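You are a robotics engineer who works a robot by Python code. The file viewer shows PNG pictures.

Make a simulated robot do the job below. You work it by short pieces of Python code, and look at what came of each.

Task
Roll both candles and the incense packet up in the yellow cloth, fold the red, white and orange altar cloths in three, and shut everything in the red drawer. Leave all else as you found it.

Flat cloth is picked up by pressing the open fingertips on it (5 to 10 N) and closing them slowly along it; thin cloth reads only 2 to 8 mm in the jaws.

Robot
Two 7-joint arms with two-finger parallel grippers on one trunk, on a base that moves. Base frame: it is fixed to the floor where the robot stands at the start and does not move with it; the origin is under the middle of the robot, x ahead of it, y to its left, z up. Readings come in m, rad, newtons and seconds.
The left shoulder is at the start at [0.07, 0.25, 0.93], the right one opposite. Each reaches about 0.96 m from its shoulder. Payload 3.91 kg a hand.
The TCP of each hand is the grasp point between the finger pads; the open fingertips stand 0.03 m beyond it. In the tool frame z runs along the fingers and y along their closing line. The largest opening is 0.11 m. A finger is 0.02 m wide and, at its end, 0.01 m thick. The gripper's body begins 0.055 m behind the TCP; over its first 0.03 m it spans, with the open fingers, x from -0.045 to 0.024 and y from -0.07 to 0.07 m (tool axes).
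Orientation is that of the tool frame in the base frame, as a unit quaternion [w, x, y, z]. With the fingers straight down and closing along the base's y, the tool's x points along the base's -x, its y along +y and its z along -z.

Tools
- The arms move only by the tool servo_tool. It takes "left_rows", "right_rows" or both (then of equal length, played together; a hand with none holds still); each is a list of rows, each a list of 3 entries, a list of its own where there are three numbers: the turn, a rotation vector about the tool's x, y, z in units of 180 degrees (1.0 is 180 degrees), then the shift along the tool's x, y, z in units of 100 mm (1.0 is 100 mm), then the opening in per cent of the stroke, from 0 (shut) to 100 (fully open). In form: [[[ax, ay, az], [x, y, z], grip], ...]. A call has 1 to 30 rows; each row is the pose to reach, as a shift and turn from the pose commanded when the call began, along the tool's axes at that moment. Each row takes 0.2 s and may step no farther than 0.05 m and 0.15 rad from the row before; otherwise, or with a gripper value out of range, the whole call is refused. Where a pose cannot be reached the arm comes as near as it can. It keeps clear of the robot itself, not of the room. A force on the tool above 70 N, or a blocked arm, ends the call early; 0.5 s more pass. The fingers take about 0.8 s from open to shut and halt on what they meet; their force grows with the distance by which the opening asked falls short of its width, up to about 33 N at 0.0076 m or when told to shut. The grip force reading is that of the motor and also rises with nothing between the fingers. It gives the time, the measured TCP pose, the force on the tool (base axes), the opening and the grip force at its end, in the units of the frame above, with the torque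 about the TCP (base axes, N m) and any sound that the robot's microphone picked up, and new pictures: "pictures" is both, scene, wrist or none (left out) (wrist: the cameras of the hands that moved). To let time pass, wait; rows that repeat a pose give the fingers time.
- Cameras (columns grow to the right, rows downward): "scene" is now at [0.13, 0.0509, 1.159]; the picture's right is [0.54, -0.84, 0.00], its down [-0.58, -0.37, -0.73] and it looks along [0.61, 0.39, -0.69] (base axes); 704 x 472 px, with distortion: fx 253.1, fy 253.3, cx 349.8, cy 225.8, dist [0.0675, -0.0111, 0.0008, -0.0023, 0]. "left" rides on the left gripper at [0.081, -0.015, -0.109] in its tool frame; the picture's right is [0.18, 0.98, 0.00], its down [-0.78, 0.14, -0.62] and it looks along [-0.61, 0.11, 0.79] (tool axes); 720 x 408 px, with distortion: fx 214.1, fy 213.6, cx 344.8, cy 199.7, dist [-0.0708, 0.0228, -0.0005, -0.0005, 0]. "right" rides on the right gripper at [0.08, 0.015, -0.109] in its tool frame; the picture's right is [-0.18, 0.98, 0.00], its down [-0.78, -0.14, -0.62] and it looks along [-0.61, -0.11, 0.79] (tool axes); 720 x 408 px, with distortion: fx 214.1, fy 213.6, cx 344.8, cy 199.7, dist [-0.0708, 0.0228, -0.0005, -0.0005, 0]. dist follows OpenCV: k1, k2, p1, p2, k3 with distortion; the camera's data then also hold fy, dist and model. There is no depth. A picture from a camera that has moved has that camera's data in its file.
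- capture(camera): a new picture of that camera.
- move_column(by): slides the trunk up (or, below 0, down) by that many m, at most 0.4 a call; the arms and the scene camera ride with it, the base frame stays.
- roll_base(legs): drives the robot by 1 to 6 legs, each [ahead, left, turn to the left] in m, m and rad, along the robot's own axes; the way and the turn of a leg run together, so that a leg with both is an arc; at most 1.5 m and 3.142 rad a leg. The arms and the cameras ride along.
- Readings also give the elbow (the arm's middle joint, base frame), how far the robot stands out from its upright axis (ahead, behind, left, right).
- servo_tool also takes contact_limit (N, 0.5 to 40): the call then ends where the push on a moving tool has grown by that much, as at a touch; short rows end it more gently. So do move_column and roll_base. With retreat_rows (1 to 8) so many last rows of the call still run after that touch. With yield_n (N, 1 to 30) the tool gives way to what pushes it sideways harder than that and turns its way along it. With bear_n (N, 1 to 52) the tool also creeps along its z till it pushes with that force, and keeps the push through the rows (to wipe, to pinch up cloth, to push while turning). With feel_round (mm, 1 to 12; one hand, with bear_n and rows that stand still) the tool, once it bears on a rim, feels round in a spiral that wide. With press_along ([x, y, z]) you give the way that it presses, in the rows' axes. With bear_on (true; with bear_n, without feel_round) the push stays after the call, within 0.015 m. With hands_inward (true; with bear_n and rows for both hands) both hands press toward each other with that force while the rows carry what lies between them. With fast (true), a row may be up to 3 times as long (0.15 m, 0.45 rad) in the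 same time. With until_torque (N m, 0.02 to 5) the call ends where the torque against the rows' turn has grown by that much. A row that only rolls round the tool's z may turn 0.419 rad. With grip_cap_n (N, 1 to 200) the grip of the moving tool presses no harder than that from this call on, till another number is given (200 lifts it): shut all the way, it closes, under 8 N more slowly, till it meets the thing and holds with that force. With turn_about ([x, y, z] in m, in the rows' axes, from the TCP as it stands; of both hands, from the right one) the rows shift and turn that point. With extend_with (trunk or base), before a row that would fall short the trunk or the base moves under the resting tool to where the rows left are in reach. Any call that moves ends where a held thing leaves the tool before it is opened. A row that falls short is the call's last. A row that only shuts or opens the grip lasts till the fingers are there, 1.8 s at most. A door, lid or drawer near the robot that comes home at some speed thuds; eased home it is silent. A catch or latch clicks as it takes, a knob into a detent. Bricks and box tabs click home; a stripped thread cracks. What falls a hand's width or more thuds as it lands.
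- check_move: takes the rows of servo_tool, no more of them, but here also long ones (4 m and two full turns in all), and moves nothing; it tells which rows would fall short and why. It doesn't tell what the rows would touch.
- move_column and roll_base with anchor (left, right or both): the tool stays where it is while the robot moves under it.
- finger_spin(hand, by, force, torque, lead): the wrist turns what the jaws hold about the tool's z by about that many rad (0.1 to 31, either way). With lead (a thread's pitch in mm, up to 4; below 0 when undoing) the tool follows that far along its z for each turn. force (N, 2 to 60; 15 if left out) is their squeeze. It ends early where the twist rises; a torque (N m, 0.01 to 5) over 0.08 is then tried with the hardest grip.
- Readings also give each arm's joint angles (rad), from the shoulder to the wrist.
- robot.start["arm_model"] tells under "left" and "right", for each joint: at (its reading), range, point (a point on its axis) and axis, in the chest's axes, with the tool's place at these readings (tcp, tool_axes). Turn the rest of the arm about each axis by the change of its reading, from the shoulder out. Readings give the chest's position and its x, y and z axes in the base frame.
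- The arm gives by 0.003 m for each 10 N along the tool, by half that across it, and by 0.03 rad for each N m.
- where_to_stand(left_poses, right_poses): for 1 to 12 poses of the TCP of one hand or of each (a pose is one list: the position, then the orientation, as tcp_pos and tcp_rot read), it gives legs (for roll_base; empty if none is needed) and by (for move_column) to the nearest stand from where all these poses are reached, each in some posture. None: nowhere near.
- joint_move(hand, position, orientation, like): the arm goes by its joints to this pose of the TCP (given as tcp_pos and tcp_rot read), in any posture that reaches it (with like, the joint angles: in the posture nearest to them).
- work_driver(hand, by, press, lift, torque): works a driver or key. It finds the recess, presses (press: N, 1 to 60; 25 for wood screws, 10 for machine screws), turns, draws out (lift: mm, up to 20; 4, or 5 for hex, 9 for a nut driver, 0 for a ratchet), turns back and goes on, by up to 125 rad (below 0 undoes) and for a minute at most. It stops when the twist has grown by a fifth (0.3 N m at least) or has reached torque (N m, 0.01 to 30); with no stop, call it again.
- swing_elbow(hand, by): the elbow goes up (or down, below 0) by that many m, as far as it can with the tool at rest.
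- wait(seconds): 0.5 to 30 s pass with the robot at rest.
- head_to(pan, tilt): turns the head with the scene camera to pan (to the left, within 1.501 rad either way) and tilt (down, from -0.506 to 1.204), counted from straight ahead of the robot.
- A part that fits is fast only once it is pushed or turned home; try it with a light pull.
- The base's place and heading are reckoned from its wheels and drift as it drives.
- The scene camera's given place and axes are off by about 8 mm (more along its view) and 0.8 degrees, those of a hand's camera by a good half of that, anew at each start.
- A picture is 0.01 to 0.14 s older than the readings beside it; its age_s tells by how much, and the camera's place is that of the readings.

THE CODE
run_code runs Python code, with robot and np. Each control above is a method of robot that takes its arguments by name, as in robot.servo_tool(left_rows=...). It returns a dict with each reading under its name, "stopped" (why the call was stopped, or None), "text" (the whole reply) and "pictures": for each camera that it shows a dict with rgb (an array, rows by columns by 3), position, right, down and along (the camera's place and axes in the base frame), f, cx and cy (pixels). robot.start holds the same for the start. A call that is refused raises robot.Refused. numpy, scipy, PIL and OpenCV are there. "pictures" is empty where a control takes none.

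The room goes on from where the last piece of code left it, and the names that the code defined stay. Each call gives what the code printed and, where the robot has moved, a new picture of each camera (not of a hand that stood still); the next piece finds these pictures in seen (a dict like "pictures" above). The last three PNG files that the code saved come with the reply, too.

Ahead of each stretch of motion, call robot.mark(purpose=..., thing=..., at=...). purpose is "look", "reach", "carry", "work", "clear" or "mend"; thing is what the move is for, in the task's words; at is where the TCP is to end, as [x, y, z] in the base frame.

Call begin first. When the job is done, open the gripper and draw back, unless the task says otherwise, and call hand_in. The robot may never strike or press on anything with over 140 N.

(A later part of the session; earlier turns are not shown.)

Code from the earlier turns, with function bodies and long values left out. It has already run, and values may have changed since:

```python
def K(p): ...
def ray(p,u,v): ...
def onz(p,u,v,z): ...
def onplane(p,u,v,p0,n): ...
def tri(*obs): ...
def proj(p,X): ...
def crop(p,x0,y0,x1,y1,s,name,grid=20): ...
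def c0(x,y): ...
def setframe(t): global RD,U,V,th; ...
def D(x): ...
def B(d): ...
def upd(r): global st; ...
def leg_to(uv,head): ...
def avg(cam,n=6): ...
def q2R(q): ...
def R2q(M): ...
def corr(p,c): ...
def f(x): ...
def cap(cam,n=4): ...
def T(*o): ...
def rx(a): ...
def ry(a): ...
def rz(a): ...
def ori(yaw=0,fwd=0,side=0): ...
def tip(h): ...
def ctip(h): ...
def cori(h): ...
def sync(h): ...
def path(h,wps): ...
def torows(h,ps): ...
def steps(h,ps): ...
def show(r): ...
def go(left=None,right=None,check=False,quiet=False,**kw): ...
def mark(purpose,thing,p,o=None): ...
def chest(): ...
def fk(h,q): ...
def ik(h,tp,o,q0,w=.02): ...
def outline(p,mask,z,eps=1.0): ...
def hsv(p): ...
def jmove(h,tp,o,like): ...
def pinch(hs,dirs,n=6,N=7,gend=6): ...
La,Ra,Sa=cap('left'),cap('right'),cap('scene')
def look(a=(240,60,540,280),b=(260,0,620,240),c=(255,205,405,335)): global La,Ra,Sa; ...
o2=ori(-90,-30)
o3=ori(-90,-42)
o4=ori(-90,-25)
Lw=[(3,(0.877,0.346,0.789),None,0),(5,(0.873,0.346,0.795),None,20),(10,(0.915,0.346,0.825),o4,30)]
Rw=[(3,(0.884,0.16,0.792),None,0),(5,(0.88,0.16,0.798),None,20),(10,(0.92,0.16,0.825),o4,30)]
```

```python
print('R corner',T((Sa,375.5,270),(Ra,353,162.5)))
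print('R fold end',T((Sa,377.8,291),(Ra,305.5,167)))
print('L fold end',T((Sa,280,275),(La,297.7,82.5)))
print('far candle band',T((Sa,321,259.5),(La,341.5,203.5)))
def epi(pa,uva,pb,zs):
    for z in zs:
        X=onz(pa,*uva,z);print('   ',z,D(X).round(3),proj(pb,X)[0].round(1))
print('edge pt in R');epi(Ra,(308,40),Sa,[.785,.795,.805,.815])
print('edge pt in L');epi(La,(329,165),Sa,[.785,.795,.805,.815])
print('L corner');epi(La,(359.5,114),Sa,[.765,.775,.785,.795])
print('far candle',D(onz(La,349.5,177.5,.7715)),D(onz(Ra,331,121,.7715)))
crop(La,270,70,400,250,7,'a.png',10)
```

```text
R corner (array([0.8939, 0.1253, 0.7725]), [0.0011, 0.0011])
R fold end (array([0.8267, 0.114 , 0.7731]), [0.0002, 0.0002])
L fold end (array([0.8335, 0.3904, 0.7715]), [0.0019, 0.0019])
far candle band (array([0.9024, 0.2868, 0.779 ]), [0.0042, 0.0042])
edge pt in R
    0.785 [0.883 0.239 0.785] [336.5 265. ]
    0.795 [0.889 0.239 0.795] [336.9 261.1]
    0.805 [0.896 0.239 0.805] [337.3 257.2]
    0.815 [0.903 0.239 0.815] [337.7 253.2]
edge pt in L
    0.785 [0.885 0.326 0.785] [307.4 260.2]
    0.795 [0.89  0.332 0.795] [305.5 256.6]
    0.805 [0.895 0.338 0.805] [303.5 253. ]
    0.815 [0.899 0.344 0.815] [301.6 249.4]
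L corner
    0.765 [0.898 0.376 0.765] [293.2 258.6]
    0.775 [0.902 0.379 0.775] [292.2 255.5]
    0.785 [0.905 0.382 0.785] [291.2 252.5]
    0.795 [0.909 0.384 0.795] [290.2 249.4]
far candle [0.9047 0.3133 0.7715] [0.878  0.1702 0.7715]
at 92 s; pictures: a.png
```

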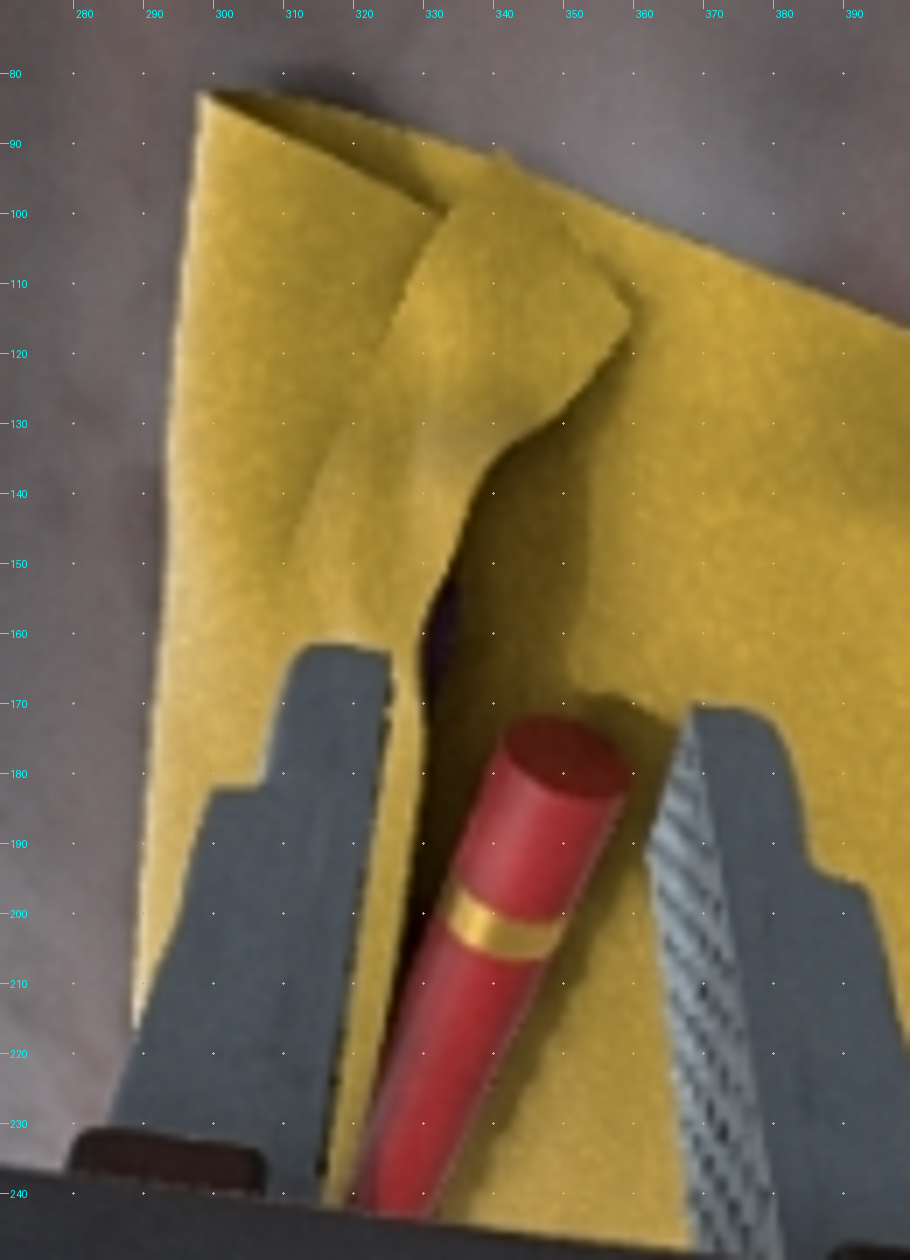

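```python
o3=ori(-90,-42)
Lw=[(4,(0.897,0.347,0.803),o3,30),(8,(0.876,0.347,0.7805),None,30)]
Rw=[(4,(0.897,0.148,0.801),o3,30),(8,(0.879,0.148,0.7805),None,30)]
go(left=Lw,right=Rw,check=True)
mark("mend","yellow cloth's flap",(0.879,0.148,0.7805),o3)
r=go(left=Lw,right=Rw)
look(a=(270,70,470,250),b=(260,40,460,230))
```

```text
left steps 0.01 0.074
right steps 0.012 0.074
every row is in reach
t 93.7 stopped: None
left tip [0.8762 0.3475 0.7812] w 0.03 gf 0.0 F [0.1 1.3 1.1] q [1.262, 0.506, -1.623, 1.119, 1.85, -1.864, -0.918] elb [0.73 0.55 1.06]
right tip [0.8792 0.1478 0.7802] w 0.0281 gf 0.0 F [ 0.2 -0.2 -0.3] q [1.204, -0.042, -1.485, 0.733, -1.374, 1.888, -0.749] elb [ 0.75 -0.09  1.03]
  > left joints allow a turn about the tool's z of: [2.094, -4.014]
  > right joints allow a turn about the tool's z of: [3.84, -2.094]
at 94 s; pictures: scene, right, left, a.png, b.png, c.png
```

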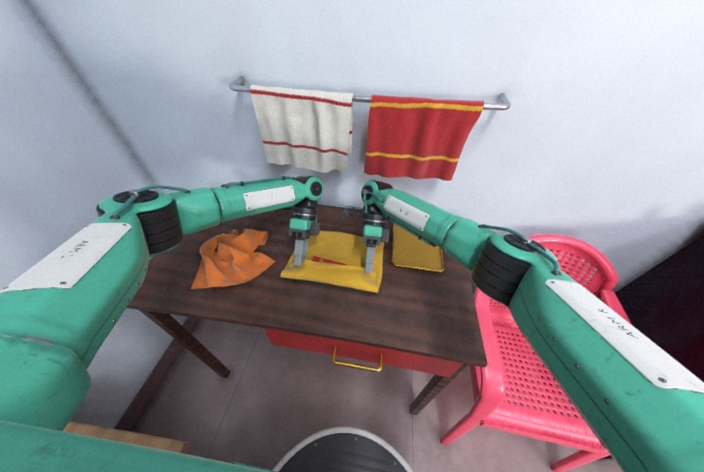

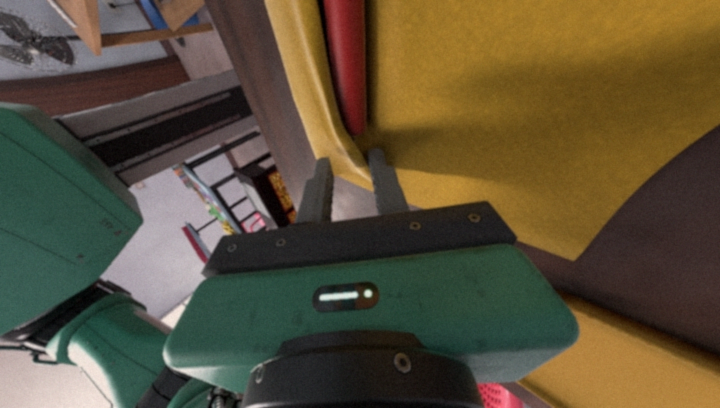

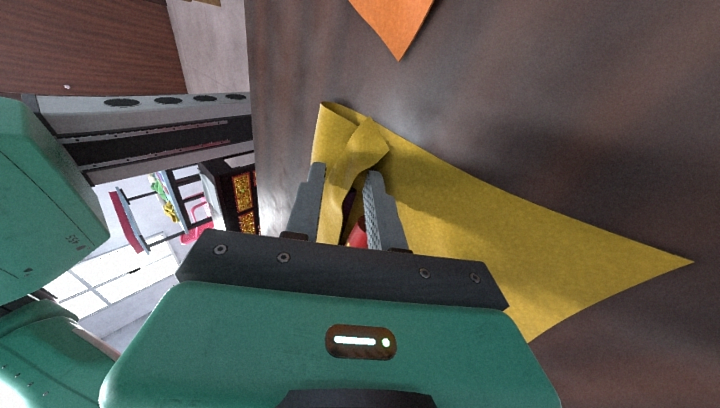

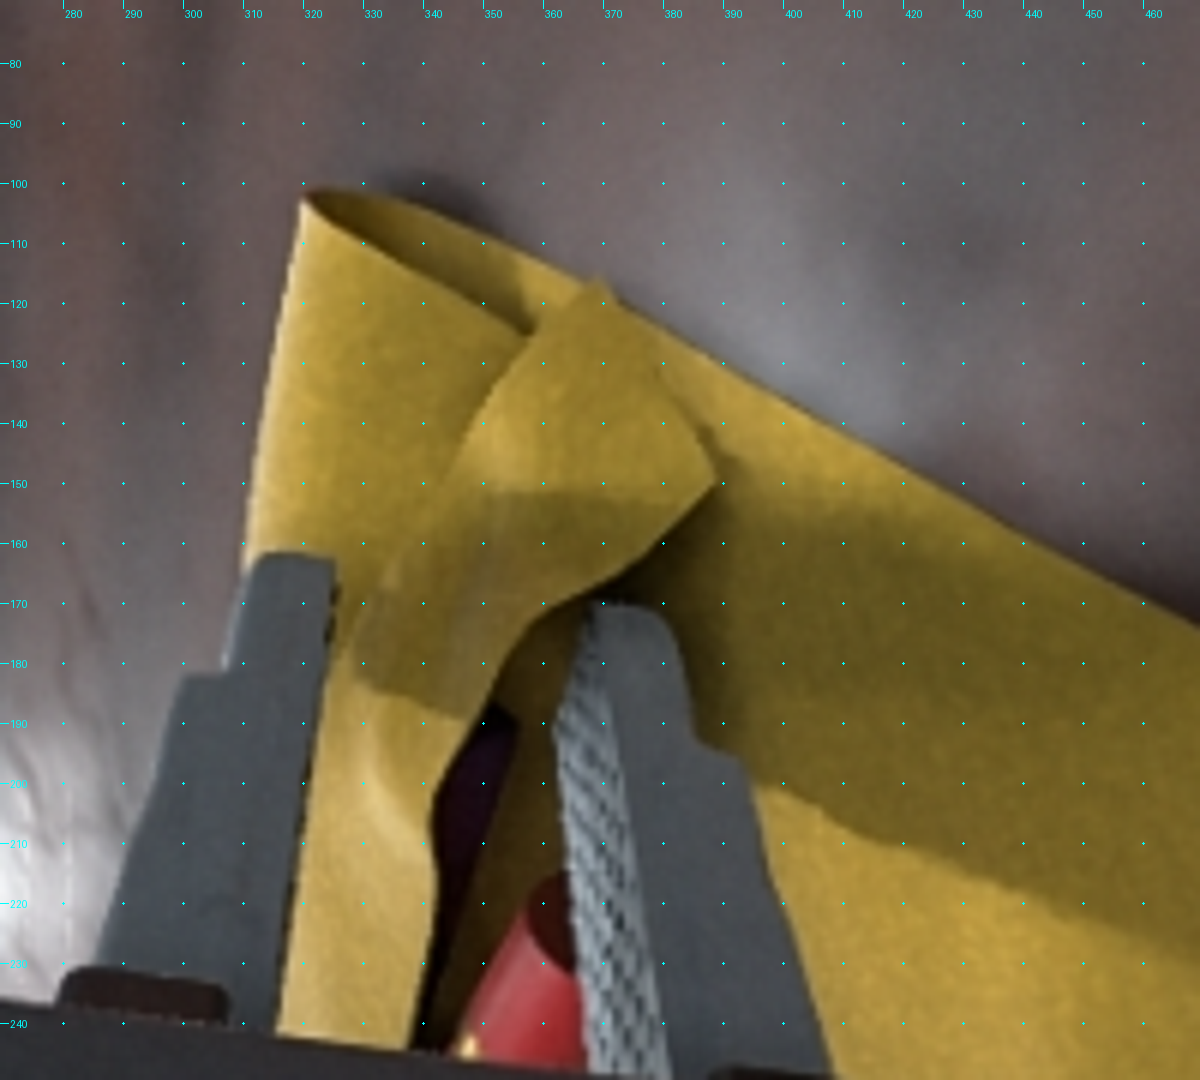

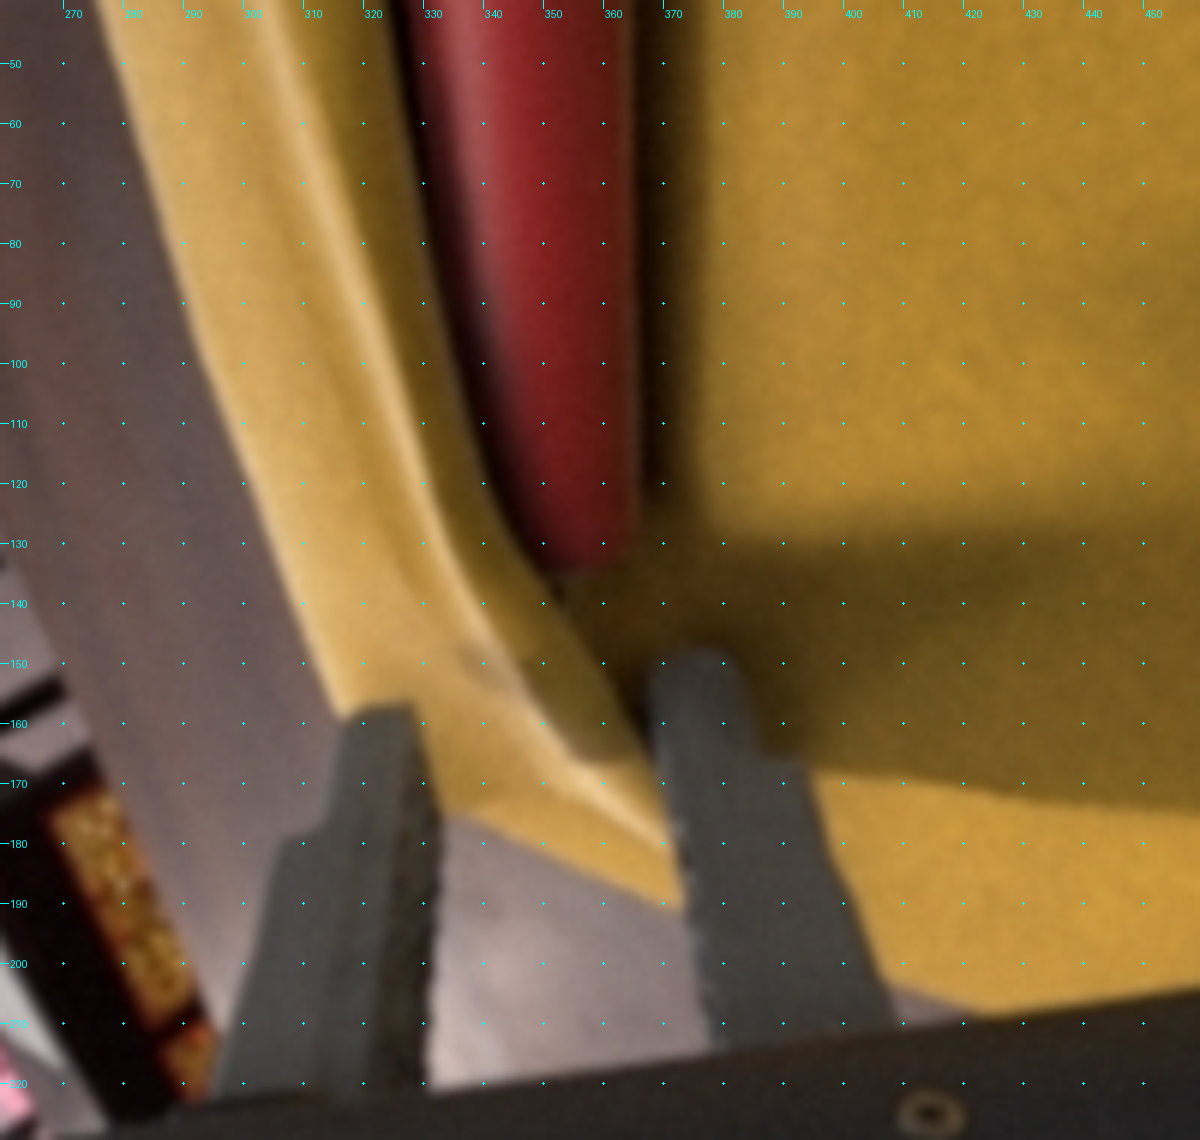

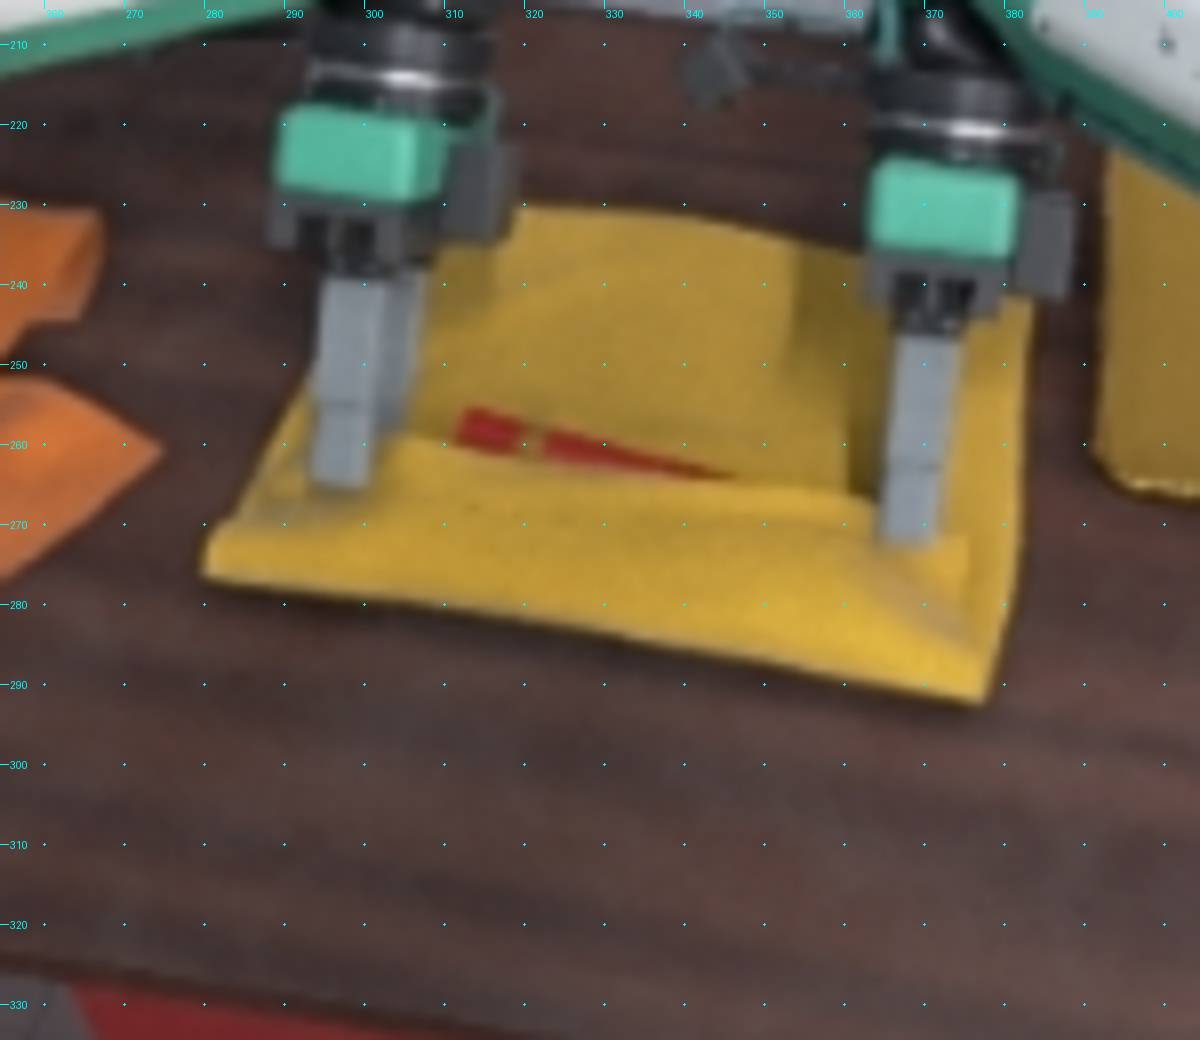

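```python
r=go(left=[(3,(0.872,0.347,0.780),None,8),(4,None,None,0)],right=[(3,(0.877,0.148,0.779),None,8),(4,None,None,0)],grip_cap_n=14)
look(a=(270,70,470,250),b=(260,40,460,230),c=None)
```

```text
t 97.5 stopped: None
left tip [0.8723 0.3474 0.7801] w 0.0022 gf 13.9 F [-0.1  1.5 -0.6] q [1.272, 0.515, -1.646, 1.141, 1.864, -1.843, -0.913] elb [0.73 0.55 1.06]
right tip [0.8774 0.1478 0.779 ] w 0.0019 gf 13.7 F [0. 0. 0.] q [1.203, -0.035, -1.487, 0.75, -1.375, 1.883, -0.738] elb [ 0.75 -0.1   1.03]
  > left joints allow a turn about the tool's z of: [2.094, -4.014]
  > right joints allow a turn about the tool's z of: [3.84, -2.094]
at 98 s; pictures: scene, right, left, a.png, b.png
```

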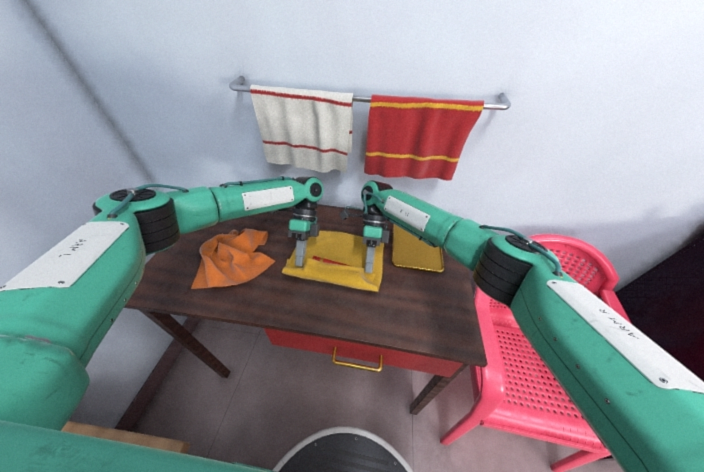

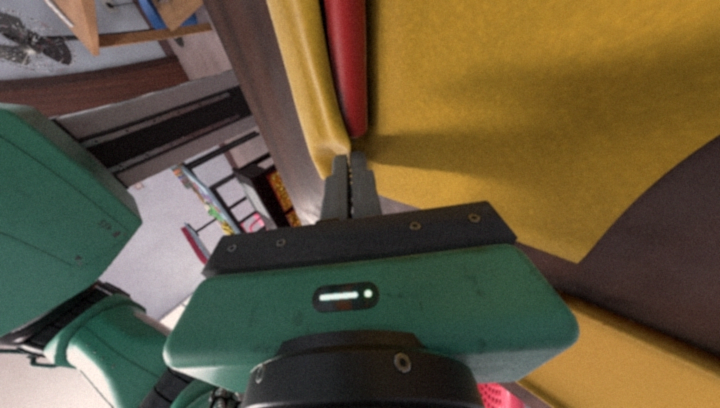

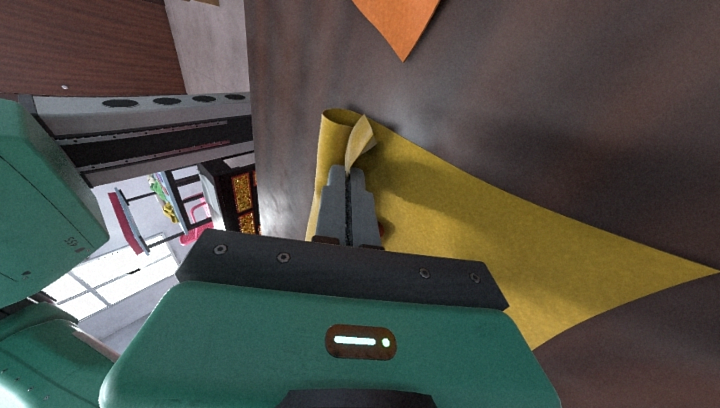

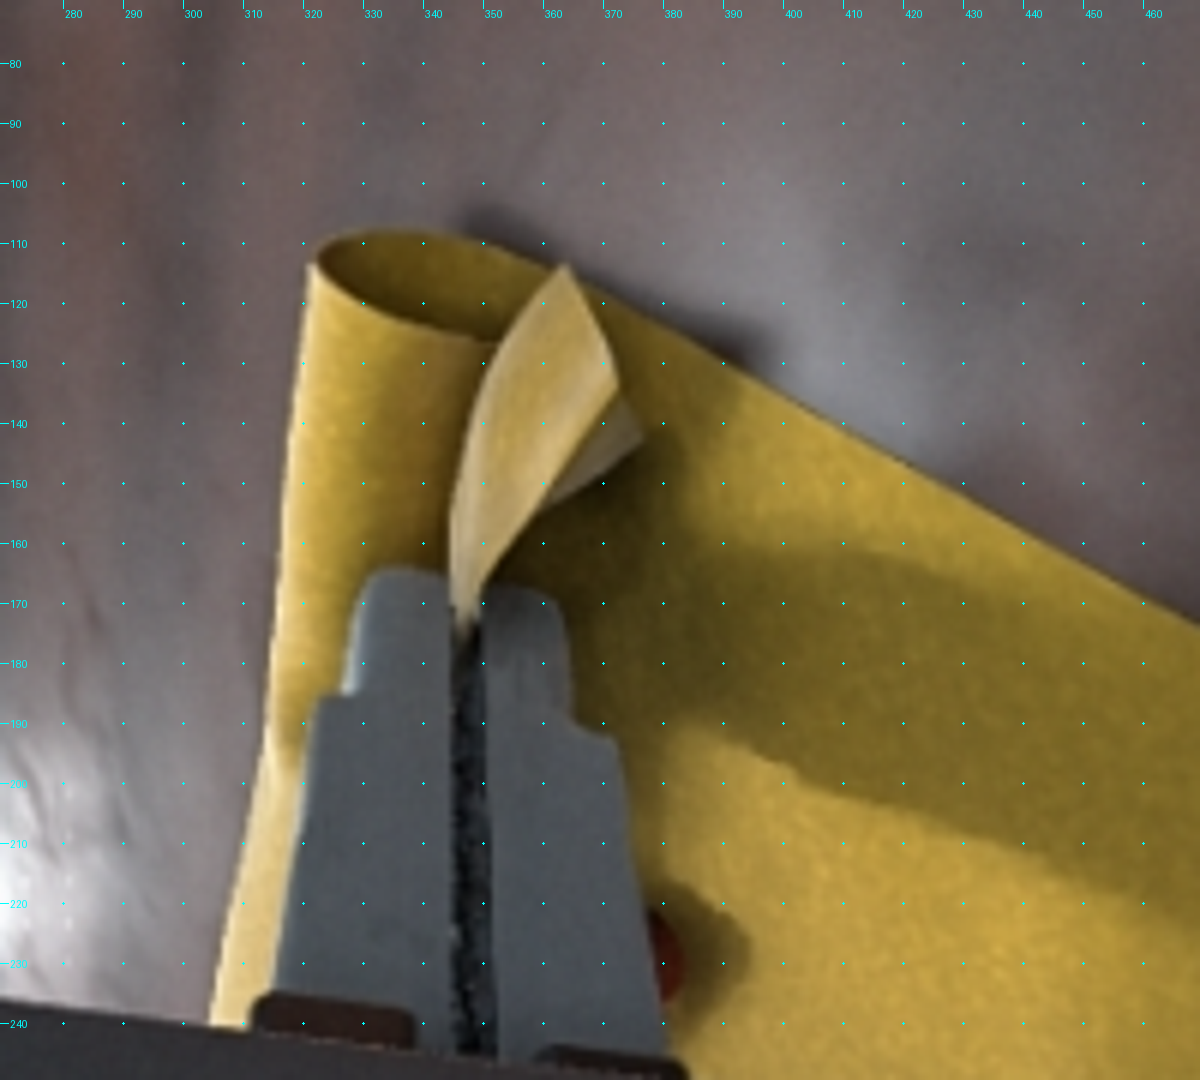

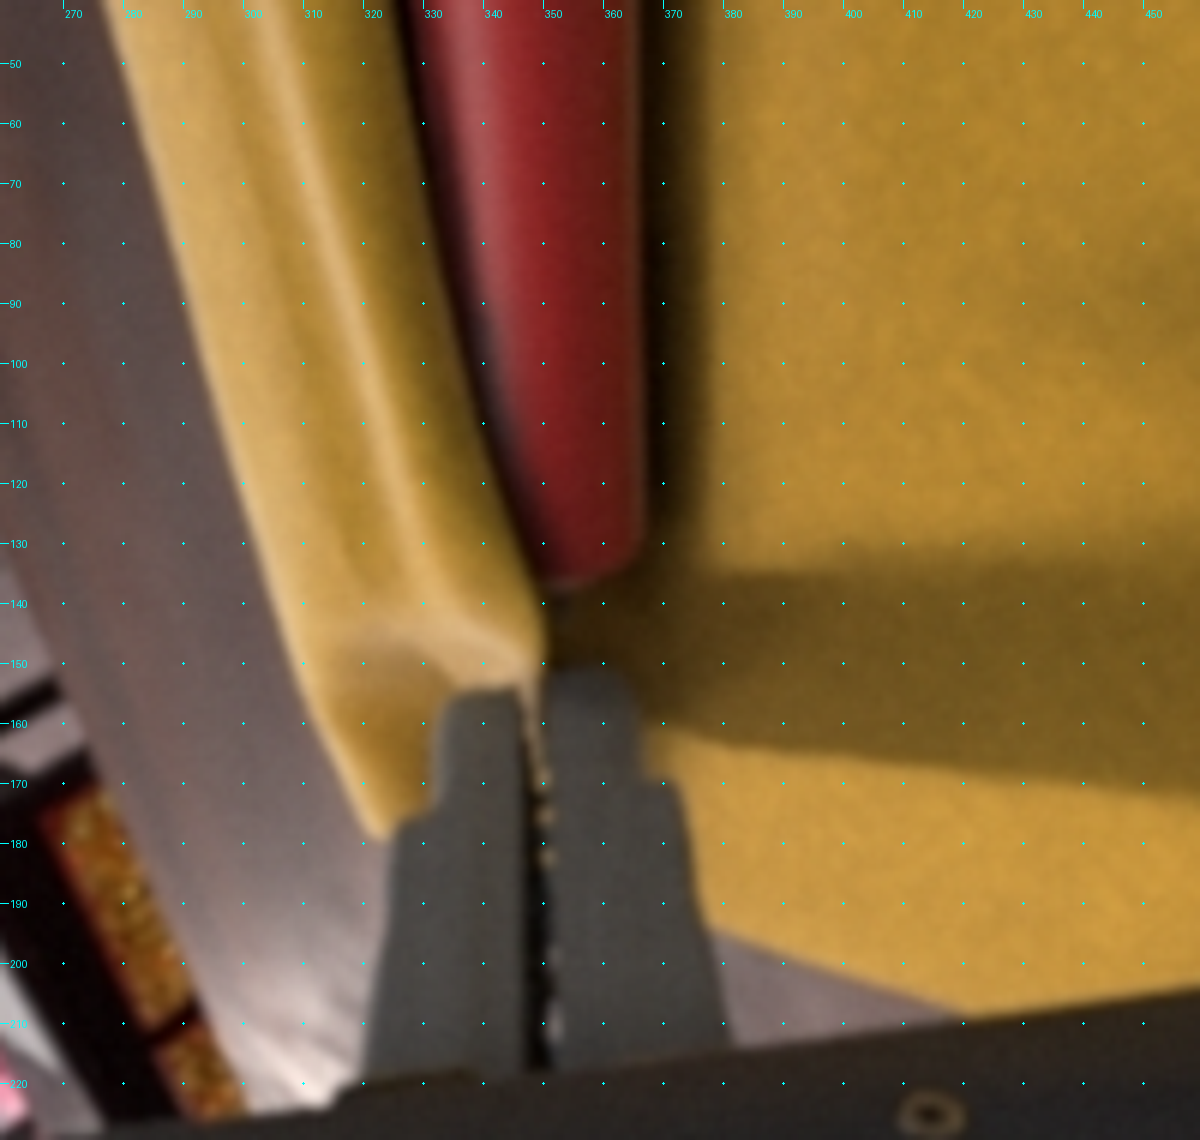

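```python
def arc(v): return [(3,(0.872,v,0.805),ori(-90,-30),0),(7,(0.83,v,0.83),ori(-90,-8),0),(11,(0.785,v,0.815),ori(-90,12),0),(14,(0.768,v,0.79),ori(-90,25),0)]
go(left=arc(.347),right=arc(.148),check=True)
mark("mend","yellow cloth's flap",(0.768,0.148,0.79),ori(-90,25))
r=go(left=arc(.347),right=arc(.148))
look(a=(270,70,570,260),b=(260,0,560,230))
```

```text
left steps 0.018 0.096
right steps 0.017 0.096
every row is in reach
t 103.6 stopped: None
left tip [0.768  0.3463 0.7905] w 0.0022 gf 13.1 F [ 0.2 -0.4  0.3] q [1.168, 1.009, -1.74, 2.334, 0.606, -1.314, -0.056] elb [0.59 0.7  1.08]
right tip [0.7678 0.1478 0.7905] w 0.0019 gf 13.2 F [-0.1 -0.6  0.3] q [1.265, 0.244, -1.805, 2.033, -2.396, 1.576, 0.302] elb [ 0.75 -0.21  1.05]
  > left joints allow a turn about the tool's z of: [3.316, -4.538]
  > right joints allow a turn about the tool's z of: [3.142, -4.014]
at 104 s; pictures: scene, right, left, a.png, b.png, c.png
```

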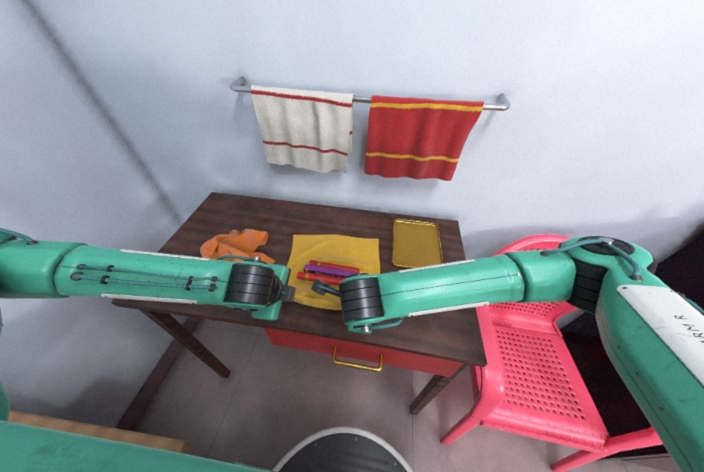

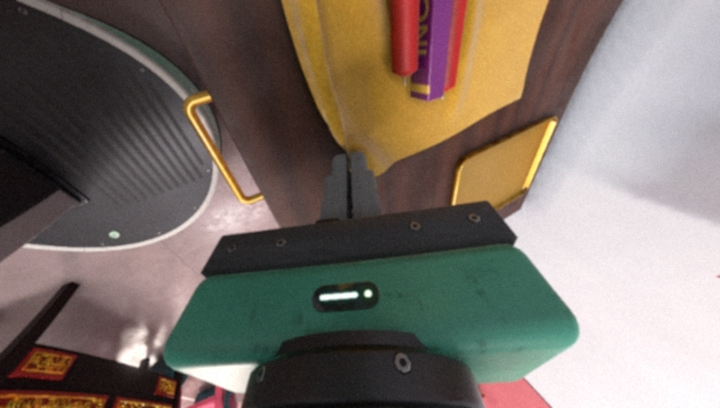

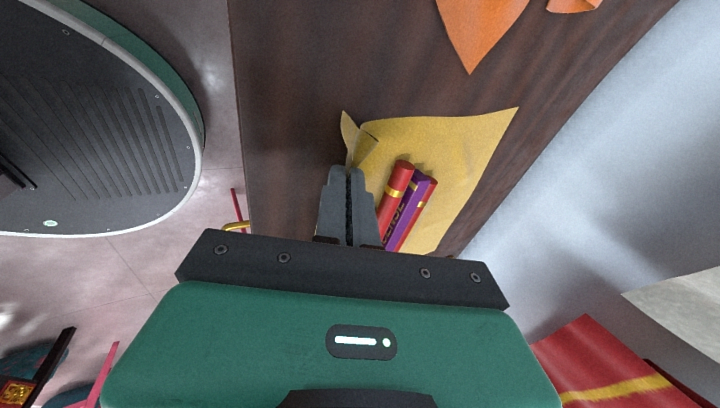

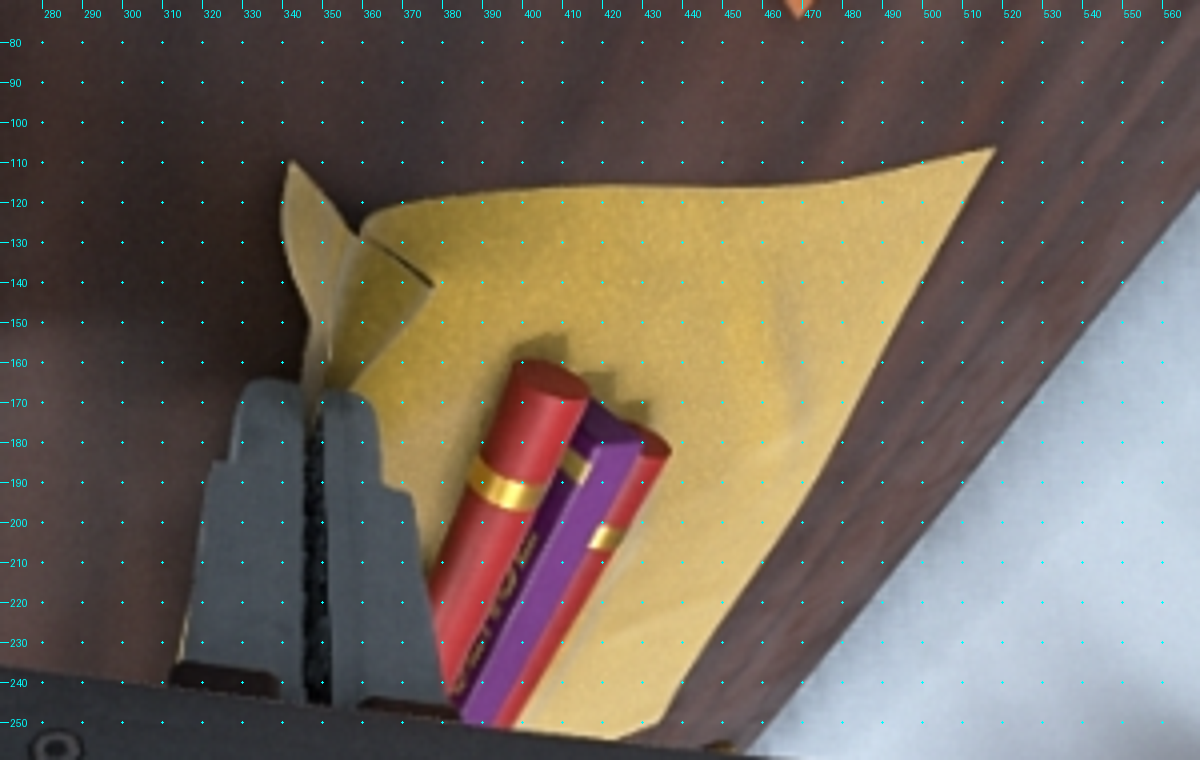

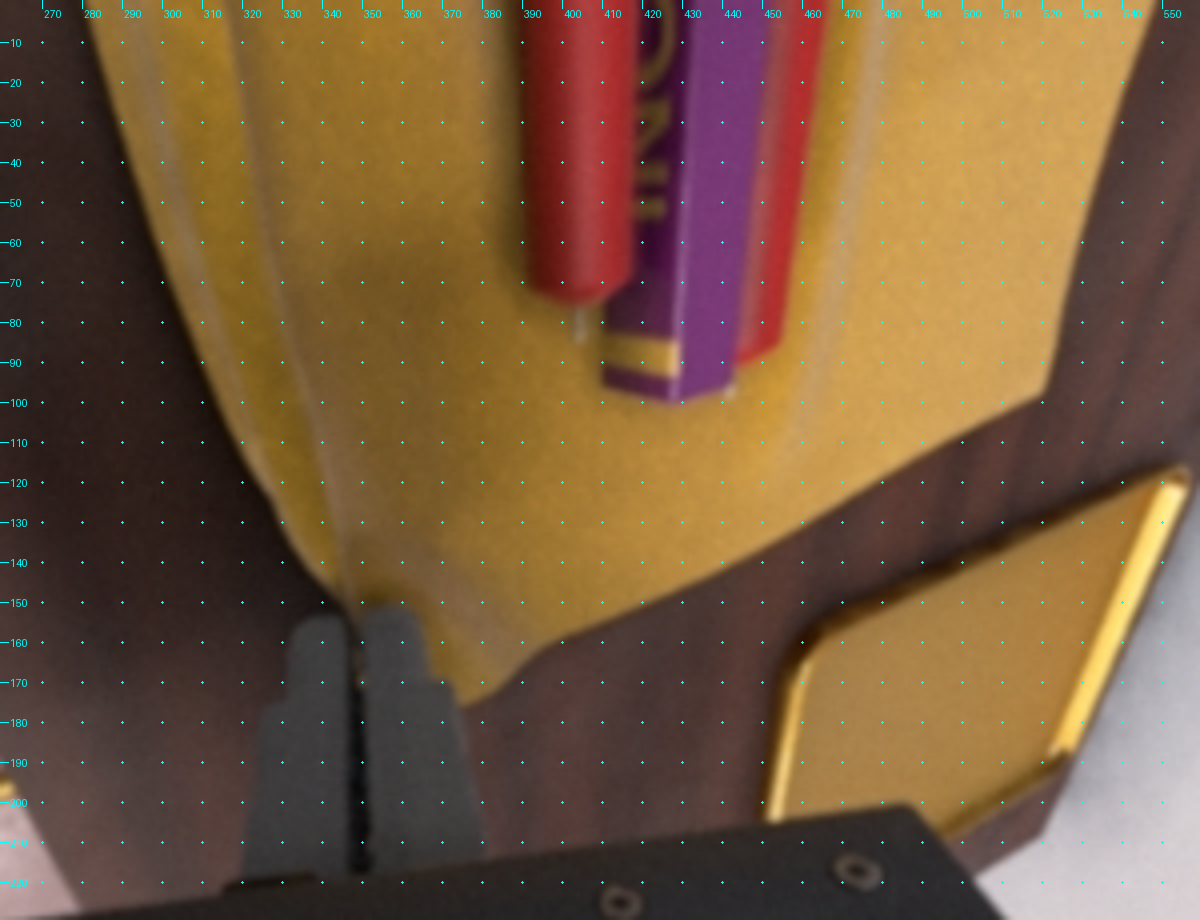

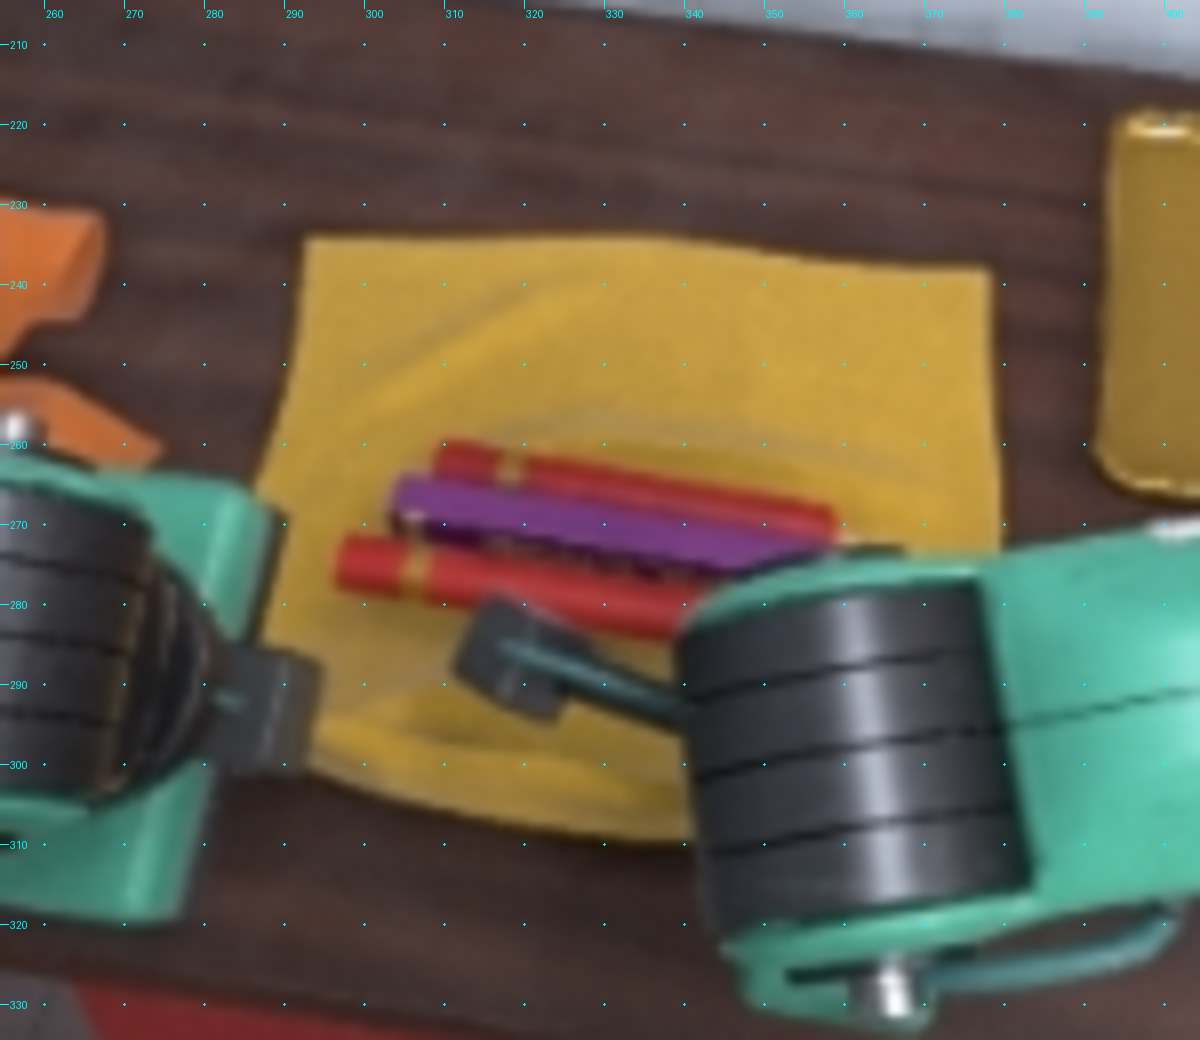

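```python
print('near band',T((Sa,306.2,274.5),(La,396.5,192.5)));print('far band',T((Sa,318.3,262),(La,421,203.5)))
zc=.7715
print('near L',D(onz(La,406.5,164.5,zc)),D(onz(Sa,297,275,zc)),'R',D(onz(Ra,404,71,zc)))
print('far L',D(onz(La,429,179,zc)),D(onz(Sa,309,262.5,zc)),'R',D(onz(Ra,443,86,zc)),D(onz(Sa,358.5,271,zc)))
print('pk L far top',T((Sa,304.5,264),(La,429.5,180)),'near top',T((Sa,303.3,268),(La,419.5,180.5)))
for z in(.782,.785):print('pk R',D(onz(Ra,428,100,z)),D(onz(Ra,442,97,z)),'L',D(onz(La,419.5,180.5,z)),D(onz(La,429.5,180,z)))
print('far edge',[D(onz(Sa,*uv,.761)) for uv in [(292.7,234),(315,234),(338,234),(360,237),(378.5,238)]],D(onz(La,518,106.5,.761)),D(onz(Ra,521,97,.761)))
```

```text
near band (array([0.8369, 0.3162, 0.7847]), [0.0007, 0.0007])
far band (array([0.8837, 0.2935, 0.7841]), [0.001, 0.001])
near L [0.8486 0.3399 0.7715] [0.84   0.3456 0.7715] R [0.8346 0.1927 0.7715]
far L [0.8928 0.3184 0.7715] [0.8873 0.3239 0.7715] R [0.8774 0.1716 0.7715] [0.8819 0.1747 0.7715]
pk L far top (array([0.8693, 0.3306, 0.7885]), [0.0007, 0.0007]) near top (array([0.8564, 0.3304, 0.7873]), [0.0008, 0.0008])
pk R [0.8508 0.1677 0.782 ] [0.8664 0.1663 0.782 ] L [0.8644 0.3261 0.782 ] [0.8796 0.3253 0.782 ]
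pk R [0.848  0.1689 0.785 ] [0.8634 0.1675 0.785 ] L [0.8605 0.3285 0.785 ] [0.8754 0.3277 0.785 ]
far edge [array([0.9978, 0.4117, 0.761 ]), array([1.0102, 0.3389, 0.761 ]), array([1.0231, 0.2631, 0.761 ]), array([1.0223, 0.1885, 0.761 ]), array([1.0283, 0.1274, 0.761 ])] [1.0057 0.4065 0.761 ] [1.0224 0.1248 0.761 ]
at 104 s; pictures: none, as the robot has not moved
```

```python
def arc(v,ue): return [(4,(0.79,v,0.816),ori(-90,10),0),(8,(0.832,v,0.826),ori(-90,-10),0),(12,(0.868,v,0.808),ori(-90,-30),0),(16,(ue,v,0.787),ori(-90,-42),0)]
go(left=arc(.35,.888),right=arc(.148,.888),check=True)
mark("work","yellow cloth over the candles and packet",(0.888,0.148,0.787),o3)
r=go(left=arc(.35,.888),right=arc(.148,.888))
look(a=(270,70,470,250),b=(260,0,460,230))
```

```text
left steps 0.014 0.087
right steps 0.014 0.087
every row is in reach
t 107.9 stopped: None
left tip [0.8879 0.3502 0.7873] w 0.0022 gf 13.7 F [-0.3  1.  -0.7] q [1.29, 0.485, -1.651, 1.072, 1.868, -1.869, -0.946] elb [0.73 0.54 1.07]
right tip [0.8884 0.1478 0.7863] w 0.0019 gf 13.4 F [-0.5 -0.4  0.3] q [1.227, -0.061, -1.504, 0.682, -1.356, 1.894, -0.782] elb [ 0.76 -0.09  1.04]
  > left joints allow a turn about the tool's z of: [1.92, -4.014]
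  > right joints allow a turn about the tool's z of: [3.84, -2.094]
at 108 s; pictures: scene, right, left, a.png, b.png, c.png
```

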